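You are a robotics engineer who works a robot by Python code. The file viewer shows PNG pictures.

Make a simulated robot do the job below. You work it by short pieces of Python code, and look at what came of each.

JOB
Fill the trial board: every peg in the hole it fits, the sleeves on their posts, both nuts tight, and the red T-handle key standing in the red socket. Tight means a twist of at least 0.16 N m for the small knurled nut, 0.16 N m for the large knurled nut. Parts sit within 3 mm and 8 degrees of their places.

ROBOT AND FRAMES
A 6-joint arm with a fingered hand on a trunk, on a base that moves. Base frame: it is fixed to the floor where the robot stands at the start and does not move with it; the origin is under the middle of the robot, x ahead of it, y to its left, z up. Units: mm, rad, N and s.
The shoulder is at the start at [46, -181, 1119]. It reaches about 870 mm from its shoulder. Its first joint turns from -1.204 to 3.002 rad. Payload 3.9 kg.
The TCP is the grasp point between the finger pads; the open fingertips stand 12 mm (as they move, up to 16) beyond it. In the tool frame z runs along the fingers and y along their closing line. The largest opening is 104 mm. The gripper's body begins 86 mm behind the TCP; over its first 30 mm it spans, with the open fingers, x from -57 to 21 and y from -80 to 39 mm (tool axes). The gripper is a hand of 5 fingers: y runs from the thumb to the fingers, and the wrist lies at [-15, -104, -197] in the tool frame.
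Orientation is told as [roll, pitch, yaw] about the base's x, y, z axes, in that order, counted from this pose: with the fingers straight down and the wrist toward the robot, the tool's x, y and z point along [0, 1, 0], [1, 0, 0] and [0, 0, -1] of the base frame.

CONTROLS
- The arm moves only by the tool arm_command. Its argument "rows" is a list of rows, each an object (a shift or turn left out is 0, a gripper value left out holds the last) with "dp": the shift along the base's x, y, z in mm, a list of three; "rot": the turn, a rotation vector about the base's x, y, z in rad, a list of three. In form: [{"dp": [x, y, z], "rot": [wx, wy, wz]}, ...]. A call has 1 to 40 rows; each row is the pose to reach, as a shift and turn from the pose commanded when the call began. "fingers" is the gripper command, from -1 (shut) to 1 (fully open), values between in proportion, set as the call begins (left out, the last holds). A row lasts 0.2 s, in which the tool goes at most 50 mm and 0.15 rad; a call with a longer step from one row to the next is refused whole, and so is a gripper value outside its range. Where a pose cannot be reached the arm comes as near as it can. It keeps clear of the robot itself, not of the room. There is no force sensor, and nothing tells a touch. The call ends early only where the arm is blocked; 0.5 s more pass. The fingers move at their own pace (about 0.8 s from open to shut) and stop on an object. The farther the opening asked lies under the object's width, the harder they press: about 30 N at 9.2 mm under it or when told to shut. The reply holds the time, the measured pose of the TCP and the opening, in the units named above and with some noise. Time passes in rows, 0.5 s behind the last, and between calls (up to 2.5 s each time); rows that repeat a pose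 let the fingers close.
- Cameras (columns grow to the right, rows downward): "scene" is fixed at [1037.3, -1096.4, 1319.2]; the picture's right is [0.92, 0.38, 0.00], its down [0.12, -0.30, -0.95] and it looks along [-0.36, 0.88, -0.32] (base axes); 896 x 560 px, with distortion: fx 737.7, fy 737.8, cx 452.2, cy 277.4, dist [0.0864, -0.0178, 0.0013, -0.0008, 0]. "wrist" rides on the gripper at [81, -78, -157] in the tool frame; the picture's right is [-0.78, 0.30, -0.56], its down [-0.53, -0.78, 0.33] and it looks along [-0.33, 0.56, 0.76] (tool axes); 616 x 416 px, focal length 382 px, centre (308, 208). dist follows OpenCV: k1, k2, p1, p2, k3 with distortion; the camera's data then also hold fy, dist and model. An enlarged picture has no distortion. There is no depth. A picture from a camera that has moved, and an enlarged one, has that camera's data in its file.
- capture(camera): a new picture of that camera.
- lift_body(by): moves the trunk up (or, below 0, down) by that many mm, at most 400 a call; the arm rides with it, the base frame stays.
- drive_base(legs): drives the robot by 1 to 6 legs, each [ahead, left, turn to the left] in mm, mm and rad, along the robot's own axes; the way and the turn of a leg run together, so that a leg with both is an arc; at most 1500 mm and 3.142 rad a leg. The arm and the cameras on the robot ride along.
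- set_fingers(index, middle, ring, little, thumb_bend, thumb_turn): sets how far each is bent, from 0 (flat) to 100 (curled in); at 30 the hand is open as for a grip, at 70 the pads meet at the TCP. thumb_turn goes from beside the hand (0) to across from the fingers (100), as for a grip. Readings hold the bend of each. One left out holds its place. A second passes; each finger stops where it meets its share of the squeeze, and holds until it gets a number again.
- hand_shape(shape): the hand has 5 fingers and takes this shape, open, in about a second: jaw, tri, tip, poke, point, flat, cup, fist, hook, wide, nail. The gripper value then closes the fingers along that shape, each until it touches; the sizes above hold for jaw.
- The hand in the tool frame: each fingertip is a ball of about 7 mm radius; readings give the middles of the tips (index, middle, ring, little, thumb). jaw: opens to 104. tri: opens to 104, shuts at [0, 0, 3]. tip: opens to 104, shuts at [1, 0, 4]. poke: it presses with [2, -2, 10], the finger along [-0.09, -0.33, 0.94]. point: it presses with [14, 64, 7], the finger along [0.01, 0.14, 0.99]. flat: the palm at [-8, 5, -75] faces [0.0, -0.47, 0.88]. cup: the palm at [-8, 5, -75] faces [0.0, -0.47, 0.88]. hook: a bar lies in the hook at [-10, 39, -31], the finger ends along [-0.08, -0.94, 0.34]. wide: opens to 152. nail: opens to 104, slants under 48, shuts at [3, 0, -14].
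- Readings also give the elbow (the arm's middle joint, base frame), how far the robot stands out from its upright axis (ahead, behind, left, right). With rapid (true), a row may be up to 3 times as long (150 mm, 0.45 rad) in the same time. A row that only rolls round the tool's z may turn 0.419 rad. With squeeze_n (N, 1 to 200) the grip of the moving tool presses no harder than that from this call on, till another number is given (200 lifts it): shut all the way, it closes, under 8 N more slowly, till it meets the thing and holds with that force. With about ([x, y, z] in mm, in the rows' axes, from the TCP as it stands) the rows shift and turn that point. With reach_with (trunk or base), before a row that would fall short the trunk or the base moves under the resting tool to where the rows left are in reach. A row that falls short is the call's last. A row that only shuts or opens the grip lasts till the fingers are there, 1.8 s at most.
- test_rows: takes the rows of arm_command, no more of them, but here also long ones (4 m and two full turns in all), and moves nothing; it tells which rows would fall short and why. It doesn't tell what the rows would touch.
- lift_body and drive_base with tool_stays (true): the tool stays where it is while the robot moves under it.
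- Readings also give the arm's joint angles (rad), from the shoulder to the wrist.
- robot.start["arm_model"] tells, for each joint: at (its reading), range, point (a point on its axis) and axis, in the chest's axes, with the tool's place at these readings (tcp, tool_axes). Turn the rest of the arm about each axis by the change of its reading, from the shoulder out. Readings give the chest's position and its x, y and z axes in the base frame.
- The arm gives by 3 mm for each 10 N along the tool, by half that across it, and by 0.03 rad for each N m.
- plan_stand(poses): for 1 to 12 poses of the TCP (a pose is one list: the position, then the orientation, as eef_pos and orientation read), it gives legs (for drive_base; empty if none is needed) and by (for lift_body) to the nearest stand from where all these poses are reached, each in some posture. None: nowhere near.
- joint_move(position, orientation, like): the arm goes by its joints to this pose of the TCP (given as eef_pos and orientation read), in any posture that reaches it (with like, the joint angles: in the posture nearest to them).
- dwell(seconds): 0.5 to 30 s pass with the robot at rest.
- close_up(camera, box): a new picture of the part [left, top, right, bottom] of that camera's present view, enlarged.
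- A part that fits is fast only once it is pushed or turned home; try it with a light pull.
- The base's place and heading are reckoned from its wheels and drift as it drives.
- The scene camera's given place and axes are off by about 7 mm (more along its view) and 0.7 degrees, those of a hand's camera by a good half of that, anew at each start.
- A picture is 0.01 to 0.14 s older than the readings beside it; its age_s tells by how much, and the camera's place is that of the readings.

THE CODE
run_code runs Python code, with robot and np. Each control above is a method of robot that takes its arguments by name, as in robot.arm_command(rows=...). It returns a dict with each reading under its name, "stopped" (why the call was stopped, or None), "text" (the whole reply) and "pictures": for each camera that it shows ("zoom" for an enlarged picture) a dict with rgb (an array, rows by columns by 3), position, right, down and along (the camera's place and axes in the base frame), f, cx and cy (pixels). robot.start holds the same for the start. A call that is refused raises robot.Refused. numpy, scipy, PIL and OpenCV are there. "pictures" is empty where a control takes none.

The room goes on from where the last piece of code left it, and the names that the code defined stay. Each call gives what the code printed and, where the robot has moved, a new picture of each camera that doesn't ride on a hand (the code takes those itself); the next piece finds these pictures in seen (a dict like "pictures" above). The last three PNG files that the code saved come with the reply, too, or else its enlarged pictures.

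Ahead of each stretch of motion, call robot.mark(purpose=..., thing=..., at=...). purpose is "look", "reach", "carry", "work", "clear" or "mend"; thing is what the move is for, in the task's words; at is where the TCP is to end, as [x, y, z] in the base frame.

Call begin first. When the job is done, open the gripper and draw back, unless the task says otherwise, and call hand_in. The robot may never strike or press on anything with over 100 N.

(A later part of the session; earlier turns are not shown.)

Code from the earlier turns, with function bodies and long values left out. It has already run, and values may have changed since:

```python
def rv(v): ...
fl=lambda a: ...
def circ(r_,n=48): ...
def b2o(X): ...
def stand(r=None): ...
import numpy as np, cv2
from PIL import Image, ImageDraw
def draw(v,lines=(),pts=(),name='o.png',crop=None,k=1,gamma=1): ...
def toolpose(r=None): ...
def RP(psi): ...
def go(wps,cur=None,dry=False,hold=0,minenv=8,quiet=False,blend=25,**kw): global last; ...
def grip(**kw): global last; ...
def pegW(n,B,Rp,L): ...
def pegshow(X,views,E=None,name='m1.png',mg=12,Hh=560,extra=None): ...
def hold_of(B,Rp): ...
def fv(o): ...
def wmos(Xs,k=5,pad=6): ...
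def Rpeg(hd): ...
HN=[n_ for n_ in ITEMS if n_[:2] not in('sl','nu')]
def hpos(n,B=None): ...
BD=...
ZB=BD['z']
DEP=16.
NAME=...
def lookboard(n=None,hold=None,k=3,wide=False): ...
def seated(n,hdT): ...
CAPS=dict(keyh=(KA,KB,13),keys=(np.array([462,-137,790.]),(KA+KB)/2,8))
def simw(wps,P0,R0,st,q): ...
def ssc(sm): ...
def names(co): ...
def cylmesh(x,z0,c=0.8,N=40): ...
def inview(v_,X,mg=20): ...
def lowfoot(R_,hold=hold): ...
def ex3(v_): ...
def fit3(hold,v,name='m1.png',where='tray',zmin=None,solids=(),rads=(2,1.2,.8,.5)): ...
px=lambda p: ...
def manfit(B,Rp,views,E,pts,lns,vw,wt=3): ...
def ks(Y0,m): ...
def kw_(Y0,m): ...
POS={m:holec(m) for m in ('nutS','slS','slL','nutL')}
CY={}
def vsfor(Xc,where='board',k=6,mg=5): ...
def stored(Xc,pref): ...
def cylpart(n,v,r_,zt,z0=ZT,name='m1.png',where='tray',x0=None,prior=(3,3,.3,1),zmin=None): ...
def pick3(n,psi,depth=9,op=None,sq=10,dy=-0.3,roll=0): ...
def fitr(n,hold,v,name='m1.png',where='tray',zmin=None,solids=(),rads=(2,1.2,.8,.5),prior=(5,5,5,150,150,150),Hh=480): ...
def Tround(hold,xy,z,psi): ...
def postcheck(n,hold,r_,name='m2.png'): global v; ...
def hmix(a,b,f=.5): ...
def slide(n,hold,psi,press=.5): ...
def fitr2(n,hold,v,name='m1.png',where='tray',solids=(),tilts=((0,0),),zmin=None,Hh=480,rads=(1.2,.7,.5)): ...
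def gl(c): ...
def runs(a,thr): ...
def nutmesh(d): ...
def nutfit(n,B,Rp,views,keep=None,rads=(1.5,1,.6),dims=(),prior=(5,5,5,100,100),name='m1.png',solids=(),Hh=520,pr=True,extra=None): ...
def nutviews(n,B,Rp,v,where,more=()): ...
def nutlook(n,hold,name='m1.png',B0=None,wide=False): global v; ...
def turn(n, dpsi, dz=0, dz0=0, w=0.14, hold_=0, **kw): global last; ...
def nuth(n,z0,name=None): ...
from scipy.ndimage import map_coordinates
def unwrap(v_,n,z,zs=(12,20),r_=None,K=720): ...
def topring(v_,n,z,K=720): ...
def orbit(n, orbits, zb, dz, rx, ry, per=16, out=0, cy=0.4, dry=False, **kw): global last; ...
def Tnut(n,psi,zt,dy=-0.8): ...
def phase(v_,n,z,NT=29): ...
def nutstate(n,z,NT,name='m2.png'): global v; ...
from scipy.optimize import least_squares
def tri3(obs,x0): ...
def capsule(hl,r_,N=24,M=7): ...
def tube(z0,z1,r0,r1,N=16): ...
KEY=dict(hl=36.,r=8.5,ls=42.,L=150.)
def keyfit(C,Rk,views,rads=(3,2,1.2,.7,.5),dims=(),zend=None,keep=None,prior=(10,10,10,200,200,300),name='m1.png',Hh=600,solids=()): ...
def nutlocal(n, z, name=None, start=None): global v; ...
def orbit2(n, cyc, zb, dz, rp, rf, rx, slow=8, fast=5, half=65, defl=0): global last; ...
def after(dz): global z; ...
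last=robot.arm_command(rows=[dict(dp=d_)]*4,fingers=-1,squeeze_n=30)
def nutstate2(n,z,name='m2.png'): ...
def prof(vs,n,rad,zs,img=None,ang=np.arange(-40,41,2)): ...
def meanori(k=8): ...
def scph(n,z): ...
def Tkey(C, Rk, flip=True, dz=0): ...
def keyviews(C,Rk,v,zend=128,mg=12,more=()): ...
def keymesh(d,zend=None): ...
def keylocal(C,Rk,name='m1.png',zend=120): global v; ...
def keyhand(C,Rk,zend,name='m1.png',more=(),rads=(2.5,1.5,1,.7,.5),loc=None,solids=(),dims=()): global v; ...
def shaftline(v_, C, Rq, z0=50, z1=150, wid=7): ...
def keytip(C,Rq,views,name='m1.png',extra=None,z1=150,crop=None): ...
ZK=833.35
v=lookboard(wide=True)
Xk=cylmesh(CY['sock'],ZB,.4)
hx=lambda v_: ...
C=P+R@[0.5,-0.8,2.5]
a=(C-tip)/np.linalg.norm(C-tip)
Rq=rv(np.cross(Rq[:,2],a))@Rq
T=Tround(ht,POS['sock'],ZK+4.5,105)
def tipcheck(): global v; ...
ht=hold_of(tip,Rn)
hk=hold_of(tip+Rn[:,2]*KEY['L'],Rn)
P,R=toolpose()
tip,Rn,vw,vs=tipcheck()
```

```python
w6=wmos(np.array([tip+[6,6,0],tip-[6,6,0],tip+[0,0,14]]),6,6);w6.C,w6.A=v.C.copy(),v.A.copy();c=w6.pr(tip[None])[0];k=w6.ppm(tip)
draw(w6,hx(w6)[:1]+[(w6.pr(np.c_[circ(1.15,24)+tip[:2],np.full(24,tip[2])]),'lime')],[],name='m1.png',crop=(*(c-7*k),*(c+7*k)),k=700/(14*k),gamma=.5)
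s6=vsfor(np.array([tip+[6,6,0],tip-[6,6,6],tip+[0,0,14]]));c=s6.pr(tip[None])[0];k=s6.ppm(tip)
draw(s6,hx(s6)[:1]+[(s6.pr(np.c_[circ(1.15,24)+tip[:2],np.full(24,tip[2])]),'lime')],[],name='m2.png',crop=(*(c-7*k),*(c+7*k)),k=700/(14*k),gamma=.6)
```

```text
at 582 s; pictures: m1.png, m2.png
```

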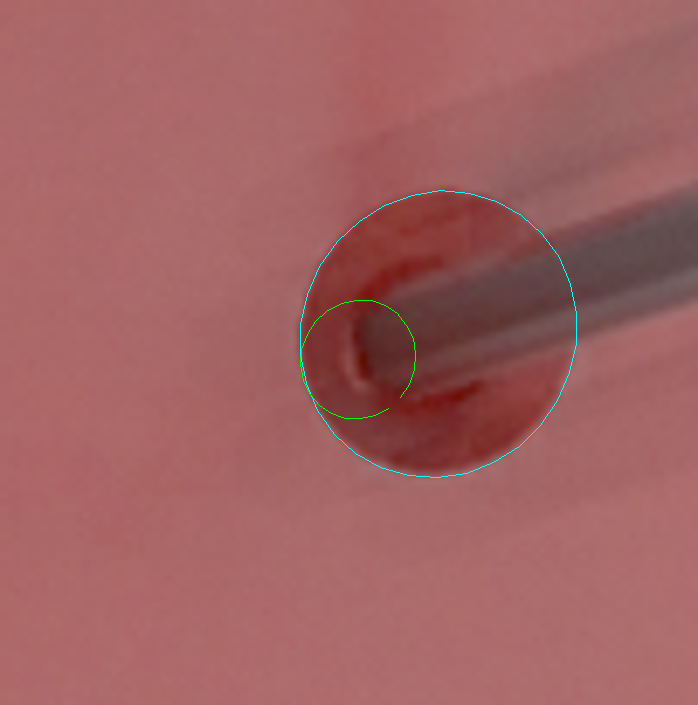

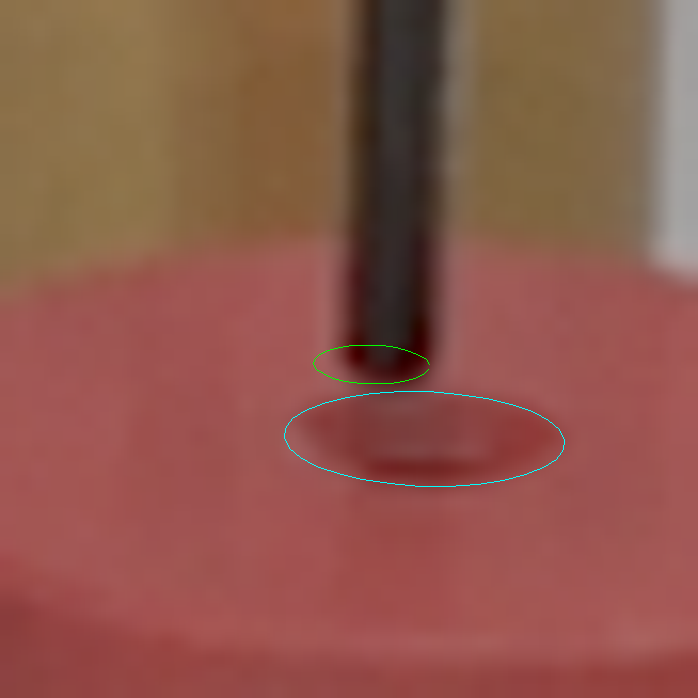

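```python
def unc(v_,p):
    c=v_.pr(tip[None])[0];k=v_.ppm(tip);return np.floor(c-7*k)+(np.array(p)+.5)/(700/(14*k))-.5
chk=[unc(w6,(358,358))-w6.pr(tip[None])[0],unc(s6,(371,364))-s6.pr(tip[None])[0]];print(chk)
tp,e=tri3([(w6,unc(w6,(412,338))-chk[0]),(s6,unc(s6,(388,363))-chk[1])],tip);print(tp,e,tp[:2]-POS['sock'],tp[2]-ZK,hold_of(tp,Rn)[0])
hp,e=tri3([(w6,unc(w6,(438,335))-chk[0]),(s6,unc(s6,(430,439))-chk[1])],tip);print(hp,e,tp-hp)
```

```text
[array([-0.04, -0.2 ]), array([-0.02, -0.03])]
[679.24 -68.91 835.31] 0.5 [-0.68 -0.94] 1.9624318438903856 [ -2.15   2.31 163.32]
[679.96 -68.01 833.34] 0.2 [-0.72 -0.9   1.97]
at 582 s; pictures: none, as the robot has not moved
```

```python
P,R=toolpose();C=P+R@np.array([0.7,-1.4,2.7]);a=(C-tp)/np.linalg.norm(C-tp);Rn=rv(np.cross(Rn[:,2],a))@Rn;ht=hold_of(tp,Rn);hk=hold_of(tp+a*KEY['L'],Rn);print(a)
robot.mark(purpose='work',thing=NAME['key'],at=fl(b2o(P-[0,0,30])))
go([(P+[.85,1.05,-.5],R,1.5),(P+[.85,1.05,-7],R,2.5)],blend=.3,quiet=True);print([last['fingertips'][i] for i in (0,1,4)])
def keyin(name='m1.png'):
    global v
    v=lookboard();P,R=toolpose();C,Rq=P+R@hk[0],R@hk[1];vw,vs=keyviews(C,Rq,v,140,more=[Xk]);top=C[2]-ZK-3
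    S_=[shaftline(v_,C,Rq,z1=top) for v_ in (vw,vs)]
    def fun(x):
        o=[]
        for v_,(pts,e,ln) in zip((vw,vs),S_):
            pa,pb=v_.pr(np.array([np.r_[x[:2],ZK],np.r_[x[2:],C[2]]]));d=(pa-pb)/np.linalg.norm(pa-pb);o+=[(pts-pa)@[-d[1],d[0]]/3]
        return np.concatenate(o+[(x[2:]-C[:2])/2])
    x=least_squares(fun,np.r_[POS['sock'],C[:2]]).x;a=np.r_[x[2:]-x[:2],C[2]-ZK];a/=np.linalg.norm(a)
    Cs_,Rs2,_=keyfit(np.r_[x[2:],C[2]],rv(np.cross(Rq[:,2],a))@Rq,[vs],rads=(2,1.2,.6),zend=100,prior=(2,.05,5,.5,30,100),name=None,keep=[lambda Y0,m:(np.abs(Y0[:,0])>22)])
    print('shaft at mouth',x[:2]-POS['sock'],'axis',a[:2]*1000,'depth by tool',round(ZK-(C[2]-KEY['L']),2),'by scene',round(ZK-(Cs_[2]-KEY['L']),2))
    X=keymesh(KEY,top)[0]@Rs2.T+Cs_;pegshow(X[:336],[vw,vs],None,name,Hh=640,mg=8,extra=lambda v_:hx(v_)+[(v_.pr(np.array([np.r_[x[:2],ZK],np.r_[x[2:],C[2]]])),'yellow')]);return x,a,Cs_
x,a,Cs_=keyin()
```

```text
[0.01 0.01 1.  ]
t 583.4 tool [683.54 -64.91 992.02] psi 105.01 err [1.08 0.02 0.4 ] open 4.9
[[7.9, 10.8, 5.1], [-9.3, 9.8, 3.6], [0.0, -11.1, 2.5]]
board fit n 782 med 0.35 in 0.72 score 300
scores [304, 302, 301, 301, 301, 300, 299, 299, 299, 297]
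tool [682.57 -65.16 991.61] shift [ 0.79 -0.81 -0.71] dyaw(mrad) 2.0 tilt vs reading [-0.91 -2.07] tilt [-21.84 -35.72]
key [682.5  -66.18 987.99] axis [18.02 13.24] hd 17.2 {} n [65] med [0.24] sd [0.05 0.05 0.03 0.5  1.37 3.63]
shaft at mouth [ 0.35 -0.16] axis [14.52 12.55] depth by tool 5.07 by scene 5.86
at 583 s; pictures: scene, m1.png
```

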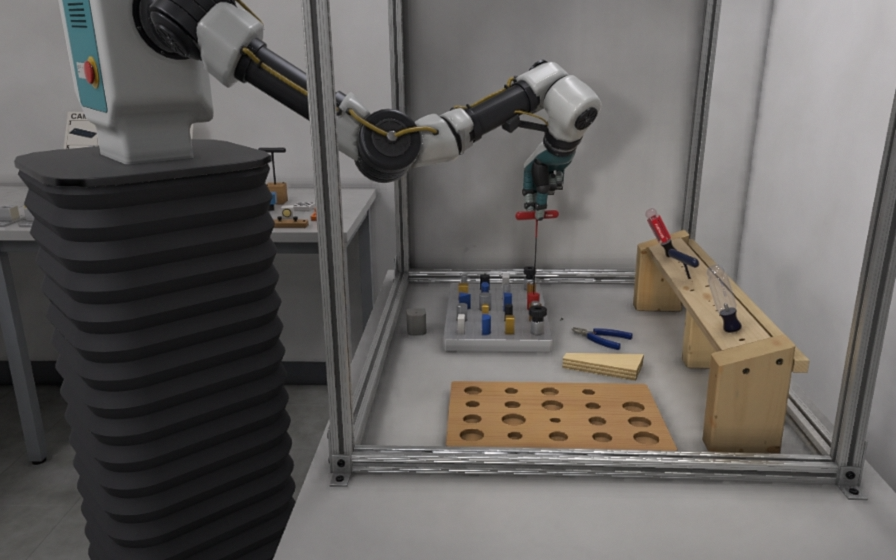

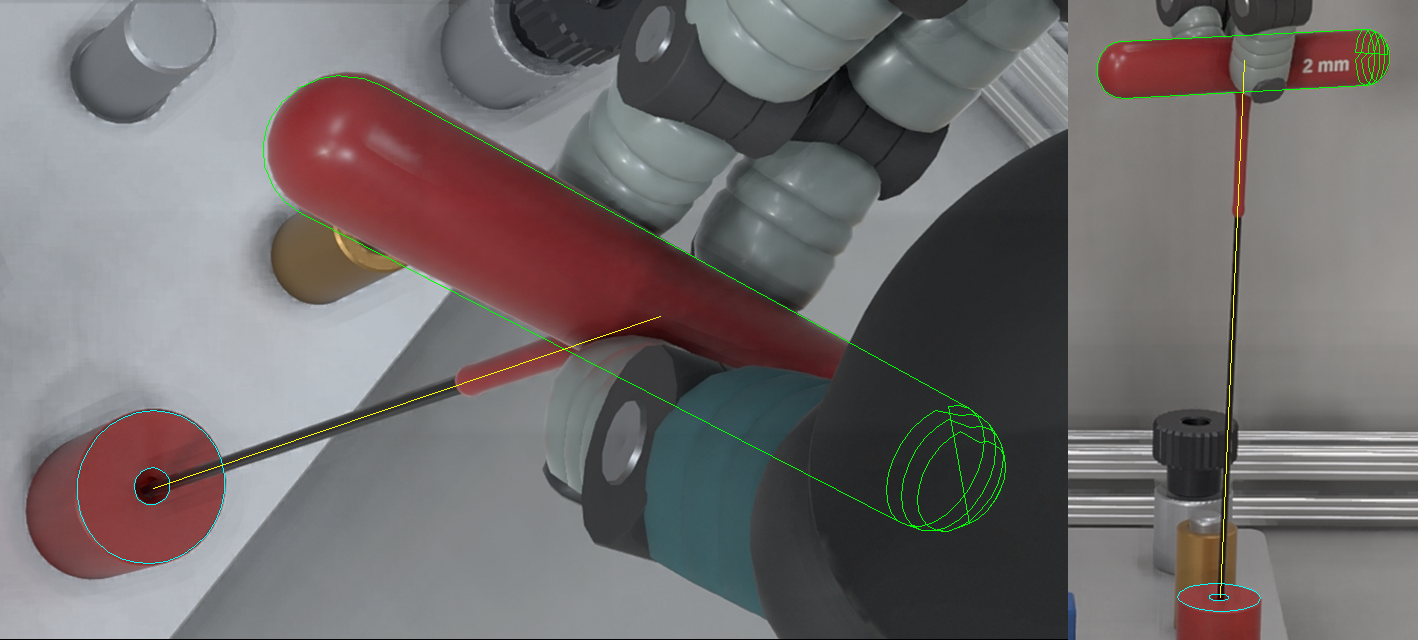

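```python
P,R=toolpose();M_=np.r_[POS['sock'],ZK];D_=rv(np.cross(a,[0,0,1.]));P1=M_+D_@(P-M_);R1=D_@R
go([(P1-[0,0,5],R1,4),(P1-[0,0,18.5],R1,5)],blend=1,quiet=True);print([last['fingertips'][i] for i in (0,1,4)])
x,a,Cs_=keyin()
```

```text
t 584.7 tool [682.22 -67.04 974.11] psi 104.66 err [1.94 0.1  0.95] open 4.9
[[7.9, 10.8, 5.1], [-9.3, 9.8, 3.6], [0.0, -11.1, 2.5]]
board fit n 832 med 0.3 in 0.75 score 336
scores [337, 337, 336, 336, 336, 336, 335, 334, 334, 323]
tool [680.7  -67.14 973.53] shift [ 1.52 -0.52  1.  ] dyaw(mrad) -1.6 tilt vs reading [-1.32 -2.85] tilt [ -7.97 -26.39]
key [680.27 -68.76 970.05] axis [ 6.63 -2.64] hd 16.8 {} n [66] med [0.19] sd [0.05 0.05 0.03 0.5  1.42 3.57]
shaft at mouth [ 0.2  -0.41] axis [ 1.32 -2.8 ] depth by tool 23.17 by scene 23.8
at 585 s; pictures: scene, m1.png
```

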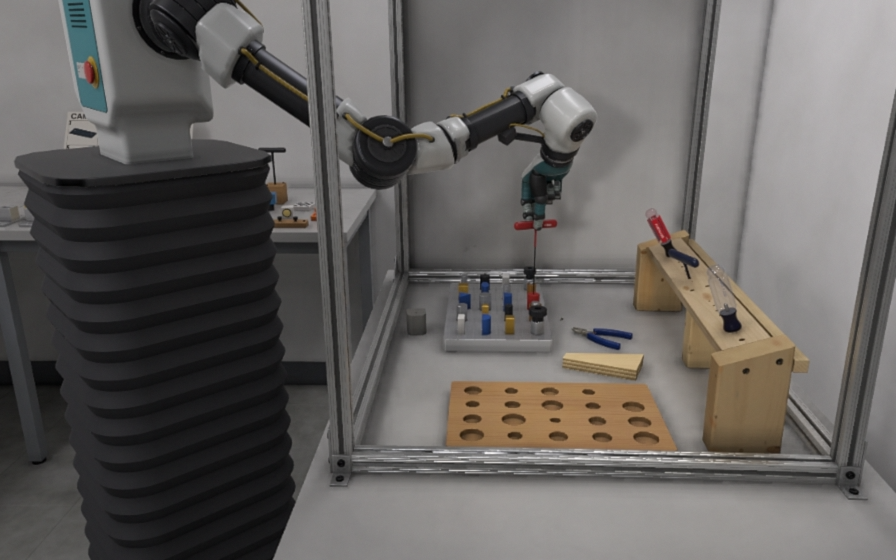

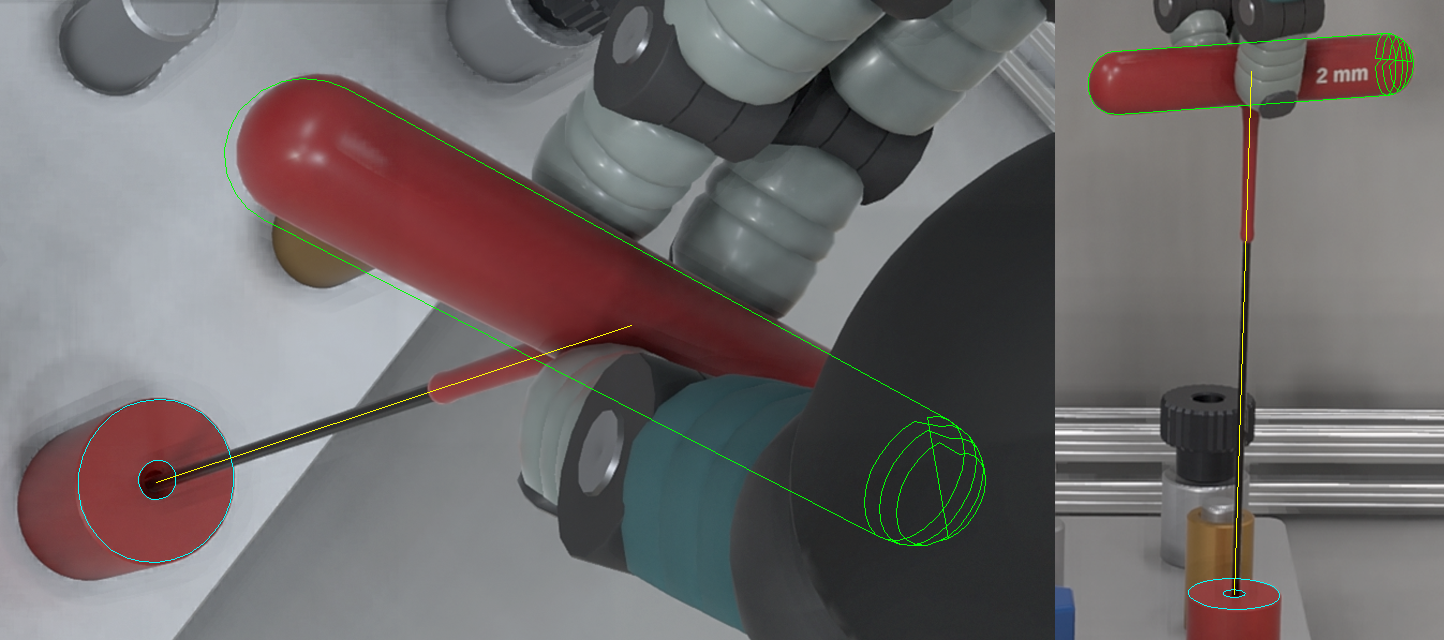

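```python
P,R=toolpose();go([(P-[0,0,5],R,2.5)],quiet=True);print([last['fingertips'][i] for i in (0,1,4)])
x,a,Cs_=keyin()
```

```text
t 585.4 tool [684.3  -66.39 970.11] psi 104.63 err [3.6  0.75 1.58] open 4.9
[[7.9, 10.8, 5.1], [-9.3, 9.8, 3.6], [0.0, -11.1, 2.5]]
board fit n 842 med 0.29 in 0.75 score 344
scores [345, 345, 344, 344, 343, 343, 343, 342, 333, 234]
tool [680.72 -67.4  968.69] shift [-1.79  0.9  -2.15] dyaw(mrad) 1.1 tilt vs reading [-1.7  -1.56] tilt [ -6.64 -25.97]
key [680.56 -68.64 965.54] axis [ 8.08 -1.69] hd 16.9 {} n [66] med [0.24] sd [0.05 0.05 0.03 0.5  1.43 3.58]
shaft at mouth [ 0.21 -0.42] axis [ 3.21 -1.93] depth by tool 28.01 by scene 28.31
at 585 s; pictures: scene, m1.png
```

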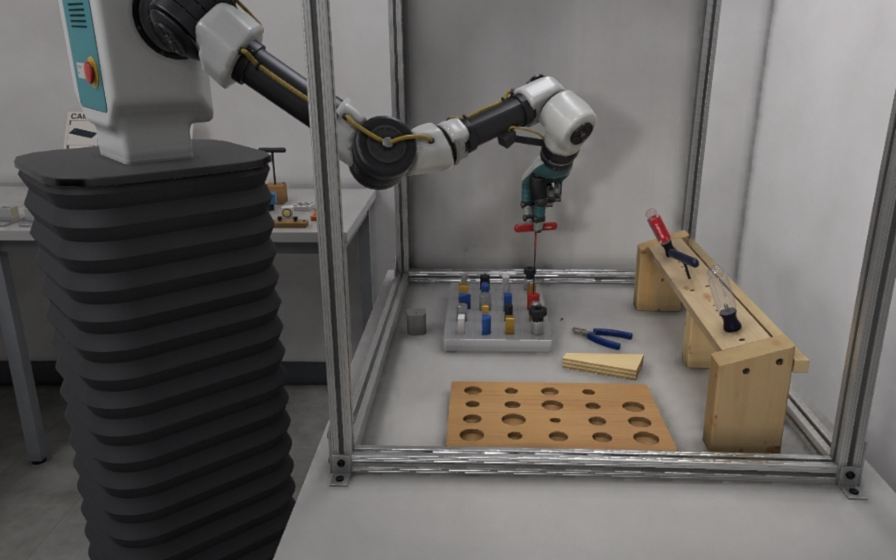

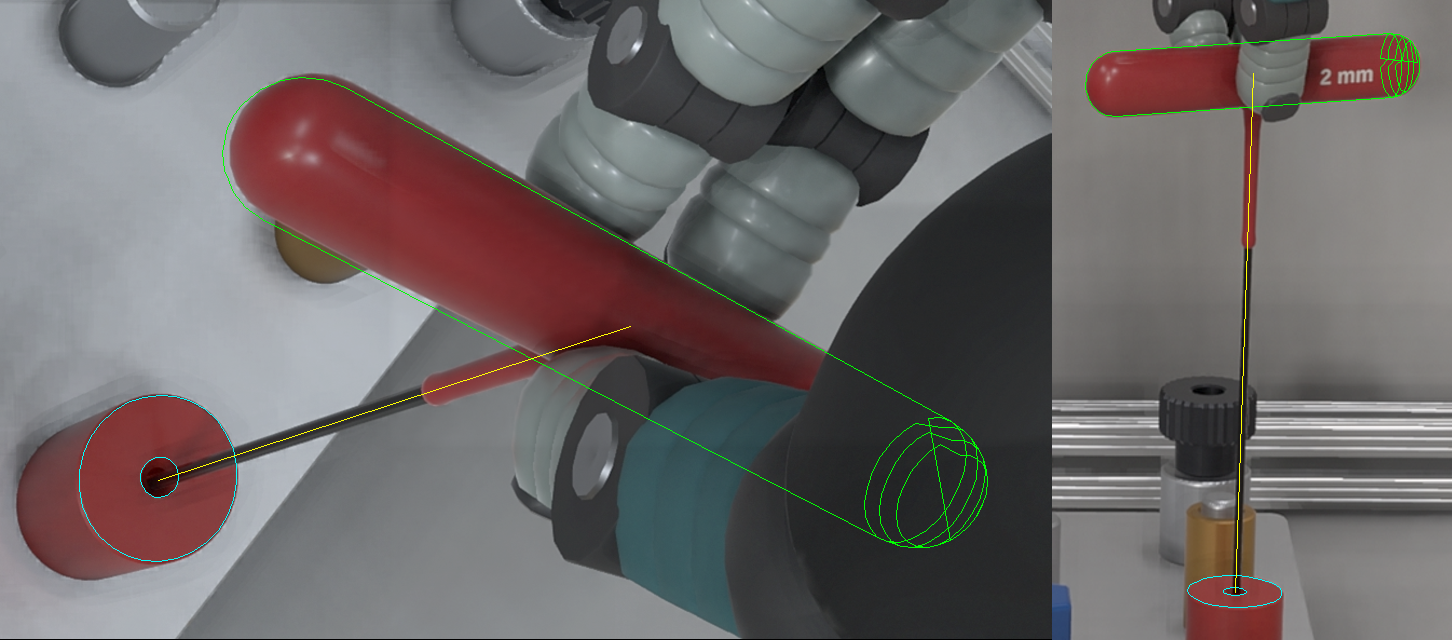

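```python
P,R=toolpose();go([(P-[0,0,3.2],R,2.5)],quiet=True);print([last['fingertips'][i] for i in (0,1,4)])
x,a,Cs_=keyin()
```

```text
t 586.0 tool [682.28 -65.51 967.75] psi 104.69 err [1.56 1.88 2.26] open 4.9
[[7.9, 10.8, 5.1], [-9.3, 9.8, 3.6], [0.0, -11.1, 2.5]]
board fit n 821 med 0.33 in 0.76 score 333
scores [335, 335, 334, 333, 333, 333, 333, 331, 330, 317]
tool [680.55 -66.3  968.38] shift [ 0.59 -0.35  1.38] dyaw(mrad) 1.3 tilt vs reading [-1.2  -0.89] tilt [ -3.99 -25.35]
key [680.42 -67.49 965.5 ] axis [7.24 5.2 ] hd 16.9 {} n [66] med [0.24] sd [0.05 0.05 0.03 0.5  1.43 3.57]
shaft at mouth [ 0.22 -0.18] axis [2. 5.] depth by tool 28.32 by scene 28.35
at 586 s; pictures: scene, m1.png
```

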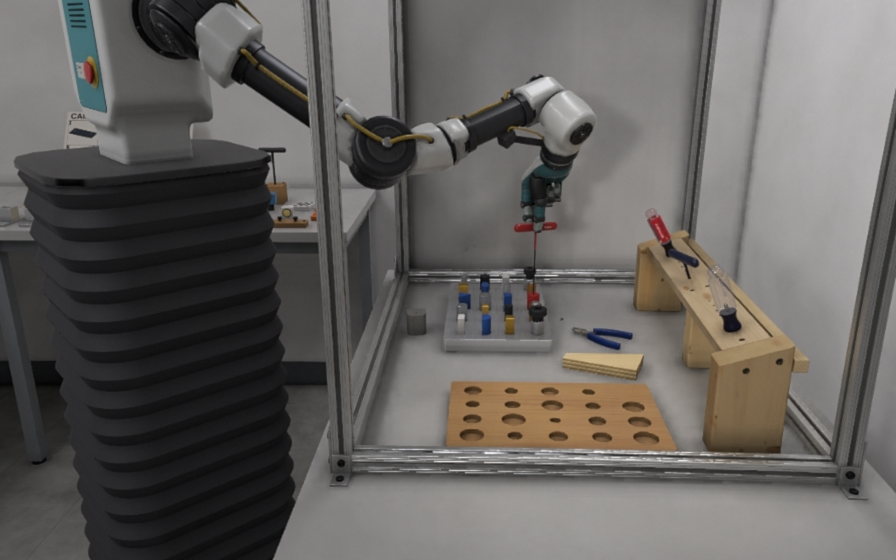

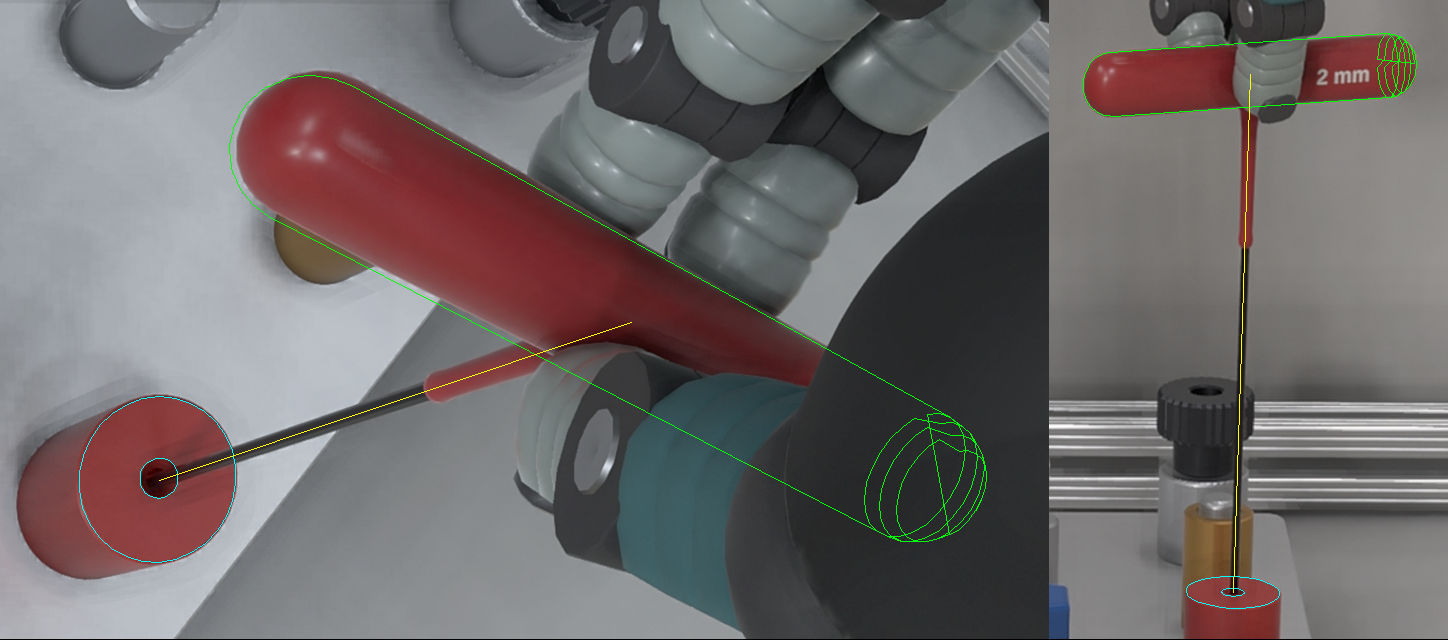

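```python
P,R=toolpose();Pe=np.array([520,-260,1040.]);robot.mark(purpose='clear',thing=NAME['key'],at=fl(b2o(Pe)))
hd=np.array([np.cos(np.radians(17)),np.sin(np.radians(17)),0]);CAPS['keyh']=(Cs_-hd*38,Cs_+hd*38,12);CAPS['keys']=(Cs_-[0,0,130],Cs_.copy(),8)
wps=[(P+[0,0,22],R,14),(P+[0,0,56],R),(Pe,RP(85))];go(wps,dry=True)
grip(fingers=fv(44));go(wps)
```

```text
10 rows {'err': np.float64(170.6), 'env': 27, 'near': {'postR': (27, 0)}, 'bellows': 124, 'smin': 0, 'lim': np.float64(0.24), 'q': array([-0.38,  1.66,  0.  ,  2.27,  1.61, -0.65, -0.23])} would fall short: row 7, 8, 9, 10 (row 7: the arm can't take that pose from this posture; short by 44.0 mm and 0.052 rad; the last pose is in reach with the trunk moved by -400.0 mm; with reach_with the robot looks for a place from which the rows are in reach)
t 587.7 open 43.2 [53.0, 53.0, 95.0, 97.0, 54.0, 100.0] [[9.0, 29.1, 4.0], [-9.3, 29.0, 3.9], [0.8, -30.4, 3.5]] None
10 rows {'err': np.float64(169.4), 'env': 19, 'near': {'postR': (19, 0)}, 'bellows': 124, 'smin': 4, 'lim': np.float64(0.23), 'q': array([-0.37,  1.66,  0.  ,  2.27,  1.61, -0.66, -0.23])} would fall short: row 7, 8, 9, 10 (row 7: the arm can't take that pose from this posture; short by 43.0 mm and 0.052 rad; the last pose is in reach with the trunk moved by -400.0 mm; with reach_with the robot looks for a place from which the rows are in reach)
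Traceback (most recent call last):
  File "code335", line 4, in <module>
    grip(fingers=fv(44));go(wps)
                         ~~^^^^^
  File "code49", line 47, in go
    assert tx.startswith('every row') and sm['env']>=minenv and sm['bellows']>-5 and len(rows)<=40,(tx,sm)
           ^^^^^^^^^^^^^^^^^^^^^^^^^^^^^^^^^^^^^^^^^^^^^^^^^^^^^^^^^^^^^^^^^^^^^^^^^^^^^^^^^^^^^^^
AssertionError: ("would fall short: row 7, 8, 9, 10 (row 7: the arm can't take that pose from this posture; short by 43.0 mm and 0.052 rad; the last pose is in reach with the trunk moved by -400.0 mm; with reach_with the robot looks for a place from which the rows are in reach)", {'err': np.float64(169.4), 'env': 19, 'near': {'postR': (19, 0)}, 'bellows': 124, 'smin': 4, 'lim': np.float64(0.23), 'q': array([-0.37,  1.66,  0.  ,  2.27,  1.61, -0.66, -0.23])})
at 588 s; pictures: scene
```

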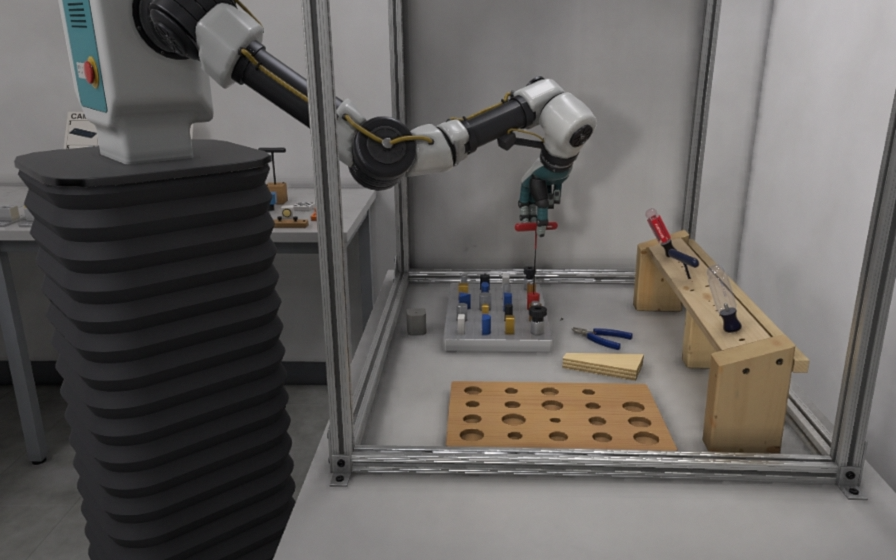

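```python
P,R=toolpose();q0=np.array(last['joint angles']);s0=stand();res=[]
for u_ in (470,500,530):
  for v_ in (-100,-60,-20):
    for z_ in (1000,1020):
      for ps in (90,105,120):
        wps=[(P+[0,0,22],R,14),(P+[0,0,56],R),(np.array([600,(v_+P[1])/2,1022.]),RP((ps+105)/2)),(np.array([u_,v_,z_],float),RP(ps))];a=simw(wps,P,R,s0,q0);res.append((round(ssc(a)),u_,v_,z_,ps,wps))
res.sort(key=lambda a:-a[0]);print([r_[:5] for r_ in res[:12]])
best=[r_ for r_ in res if r_[0]>=20];best.sort(key=lambda r_:(r_[1],abs(r_[4]-105)));print(best[0][:5]);wps=best[0][5]
robot.mark(purpose='clear',thing=NAME['key'],at=fl(b2o(wps[-1][0])));go(wps)
```

```text
[(40, 470, -20, 1000, 120), (40, 470, -20, 1020, 120), (40, 500, -60, 1000, 120), (40, 500, -20, 1000, 105), (40, 500, -20, 1000, 120), (40, 500, -20, 1020, 105), (40, 500, -20, 1020, 120), (40, 530, -60, 1000, 120), (40, 530, -60, 1020, 120), (40, 530, -20, 1000, 90), (40, 530, -20, 1000, 105), (40, 530, -20, 1000, 120)]
(38, 470, -20, 1000, 105)
10 rows {'err': np.float64(0.0), 'env': 48, 'near': {}, 'bellows': 95, 'smin': 58, 'lim': np.float64(0.23), 'q': array([ 0.14,  0.57,  0.  ,  2.18,  1.12, -1.67, -0.56])} every row is in reach
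t 590.8 tool [469.13 -18.93 998.84] psi 105.0 err [-0.87  1.07 -1.16] open 43.2
at 591 s; pictures: scene
```

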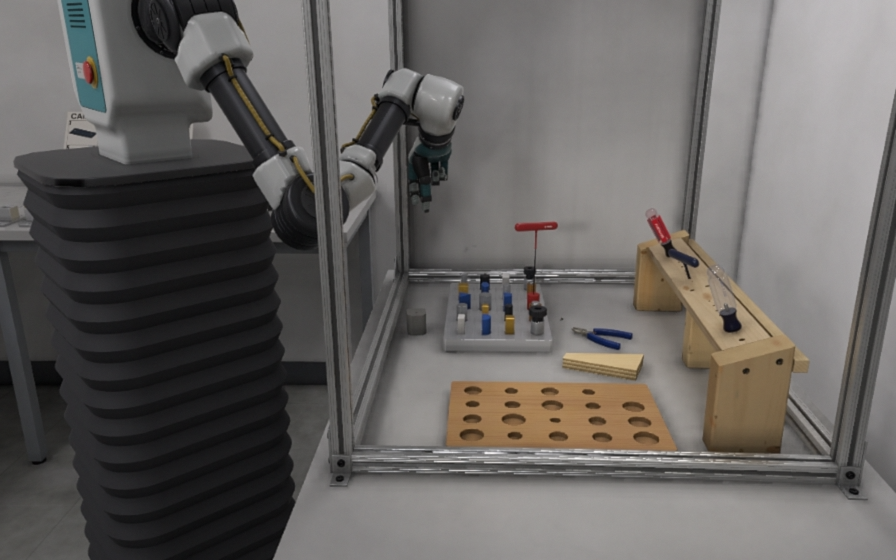

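```python
for m in HN: seated(m,BD['th'])
for m in ('nutS','nutL'): nuth(m,826.9)
Rq=Rpeg(17);vs=vsfor(keymesh(KEY,135)[0]@Rq.T+Cs_,mg=12);Cf,Rf,_=keyfit(Cs_,Rq,[vs],rads=(3,2,1.2,.6),zend=125,prior=(5,3,5,60,60,200),name=None);print('key depth',ZK-(Cf[2]-KEY['L']))
al=np.vstack([np.array([[515,-216,780],[703,-216,780],[515,81,850],[703,81,850],[680,-68,980]],float)]);vb=vsfor(al,k=5,mg=12)
ex=[]
for m in HN:
    X=pegW(m,np.r_[hpos(m),ZB-DEP],Rpeg(BD['th']),46);k=len(X)//4;ex.append((vb.pr(X[np.r_[0:k,0]]),'lime'))
for m in ('slS','slL'):
    X=pegW(m,np.r_[POS[m],ZB],np.eye(3),32);k=len(X)//4;ex.append((vb.pr(X[np.r_[0:k,0]]),'cyan'))
pp=vb.pr(al);draw(vb,ex,[],name='m1.png',crop=(*(pp.min(0)-20),*(pp.max(0)+20)),k=1.7)
a0=robot.start['pictures']['scene']['rgb'];a1=robot.capture(camera='scene')['pictures']['scene']['rgb'];Image.fromarray(np.vstack([a0[150:520,330:896],a1[150:520,330:896]])).resize((1132,1480)).save('m2.png')
Image.fromarray(robot.capture(camera='wrist')['pictures']['wrist']['rgb']).save('m3.png')
```

```text
r12 top above board 31.67
hexL top above board 29.82
whiteL top above board 30.19
sq20 top above board 29.79
oval top above board 30.08
r16 top above board 30.04
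tri top above board 30.11
r24 top above board 30.14
trap top above board 29.75
r20 top above board 29.87
sq12 top above board 29.99
hexS top above board 30.31
whiteM top above board 30.09
D top above board 30.04
sq16 top above board 30.03
gap 0.34 du 0.31
gap 0.35 du 0.11
key [682.69 -53.32 962.84] axis [11.38 19.33] hd 15.0 {} n [286] med [0.55] sd [0.18 2.17 0.56 5.53 0.71 6.74]
key depth 31.010876261614158
at 591 s; pictures: m1.png, m2.png, m3.png
```

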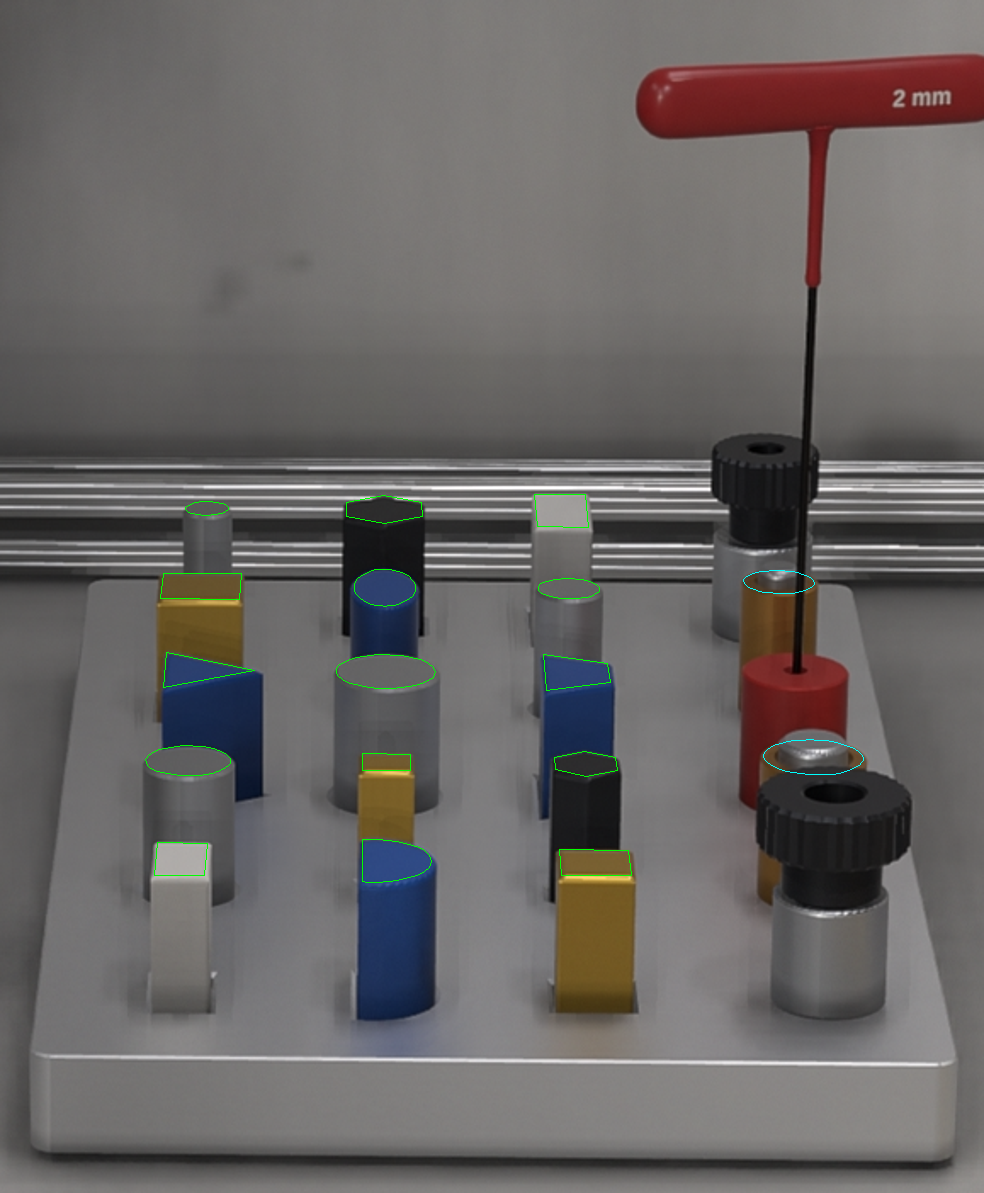

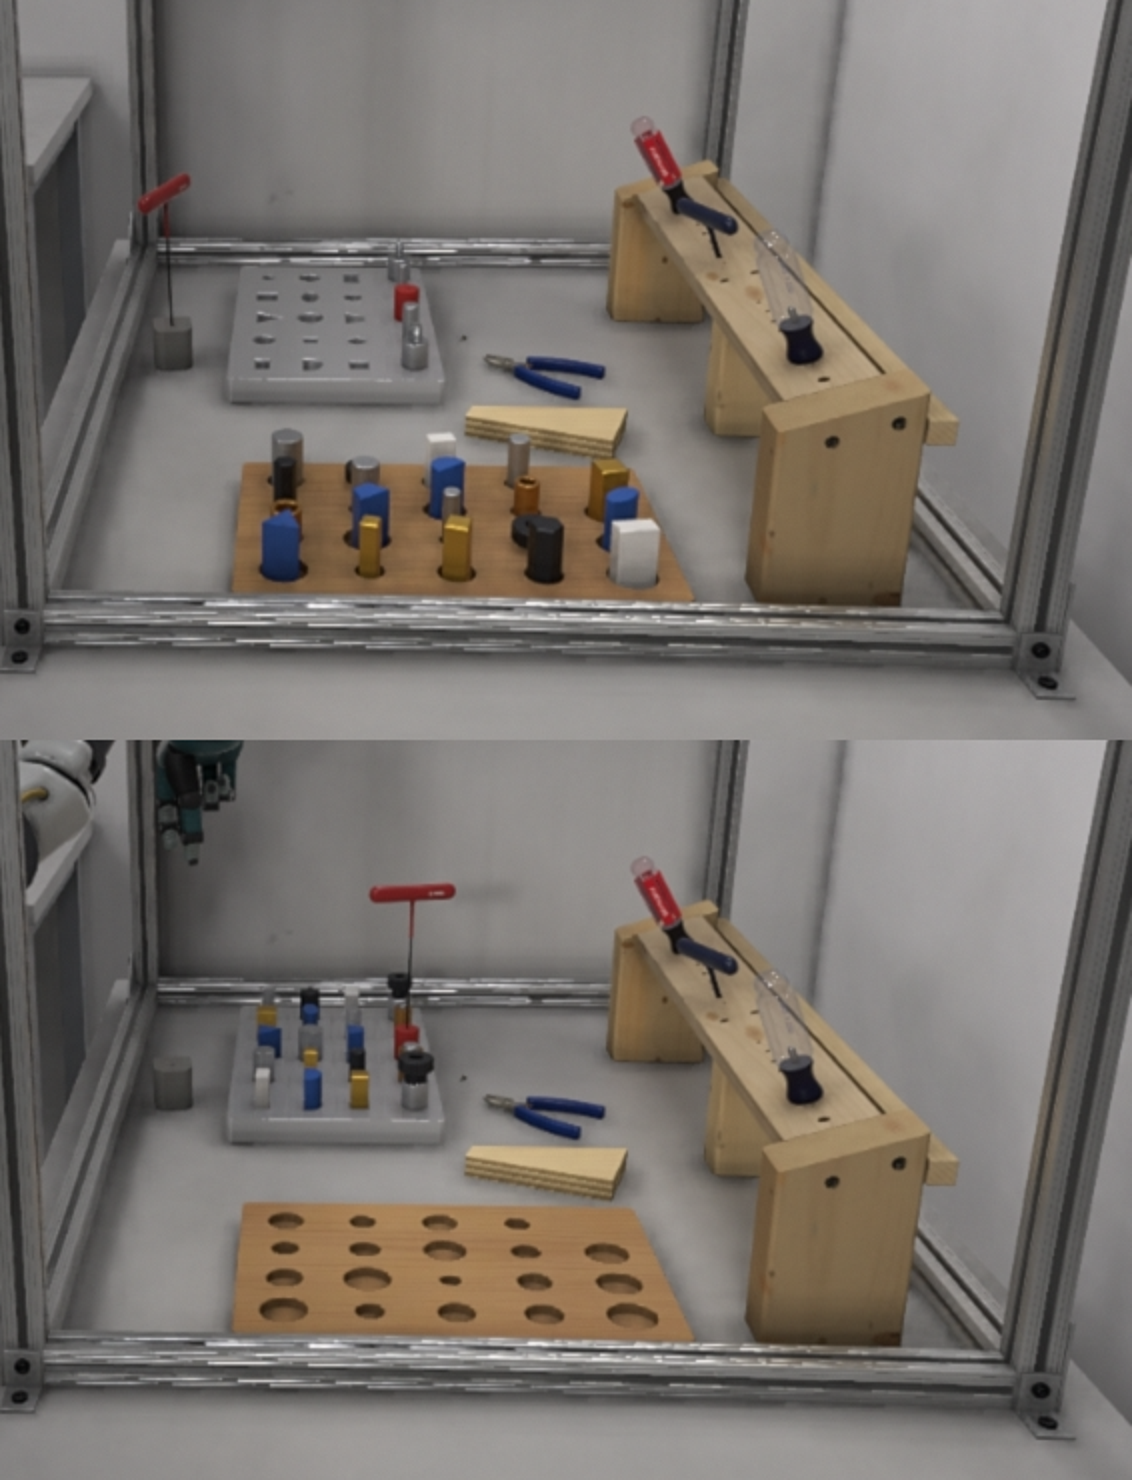

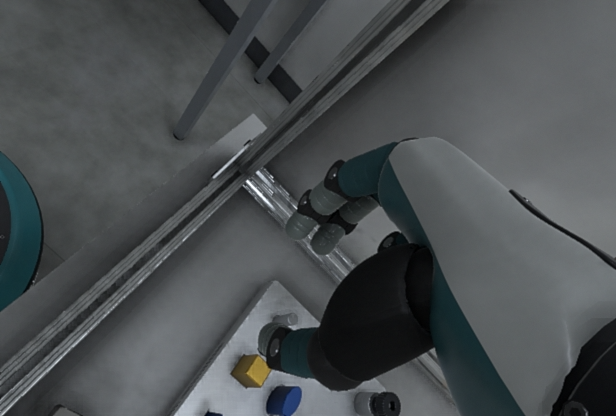

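```python
v=lookboard(wide=True);X=pegW('r12',np.r_[hpos('r12'),ZB-DEP],Rpeg(0),46);vw=wmos(X,6,8);vw.C,vw.A=v.C.copy(),v.A.copy();pegshow(X,[vw,vsfor(X)],None,'m1.png',Hh=600,mg=6)
Cf,Rf,_=keyfit(Cs_,Rpeg(16),[vs],rads=(3,2,1.2,.6),zend=125,prior=(5,.3,5,60,60,200),name='m2.png',Hh=400);print('key depth',ZK-(Cf[2]-KEY['L']))
```

```text
board fit n 101 med 0.22 in 0.96 score 42
scores [42, 42, 42, 42, 42, 42, 42, 42, 42, 42, 42, 42, 42, 38, 38, 38]
tool [ 468.23  -18.25 1000.36] shift [1.47 0.35 1.23] dyaw(mrad) -0.6 tilt vs reading [-0.02  0.11] tilt [-2.42  2.28]
key [681.59 -67.29 966.47] axis [13.77 42.88] hd 16.9 {} n [290] med [0.63] sd [0.04 0.3  0.08 3.29 0.53 3.52]
key depth 27.383675229113578
at 591 s; pictures: m1.png, m2.png
```

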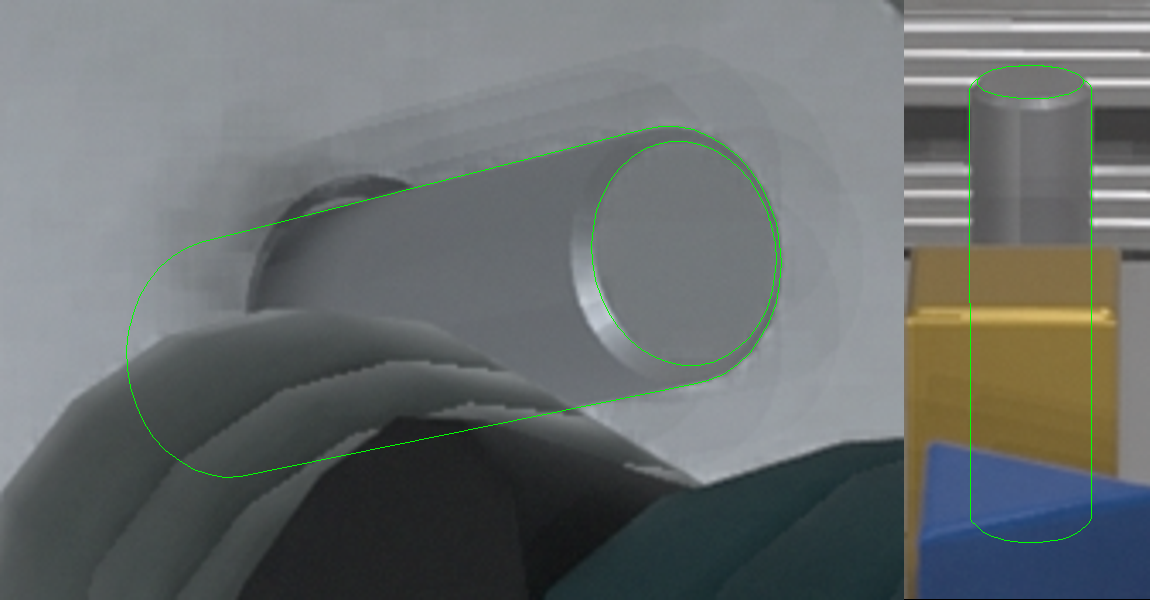

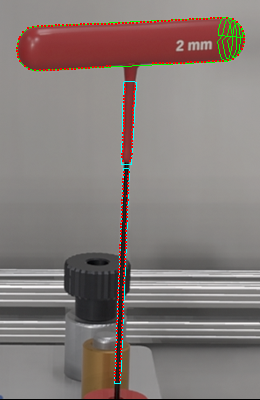

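Request:
hand_in()

```text
Handed in.
```

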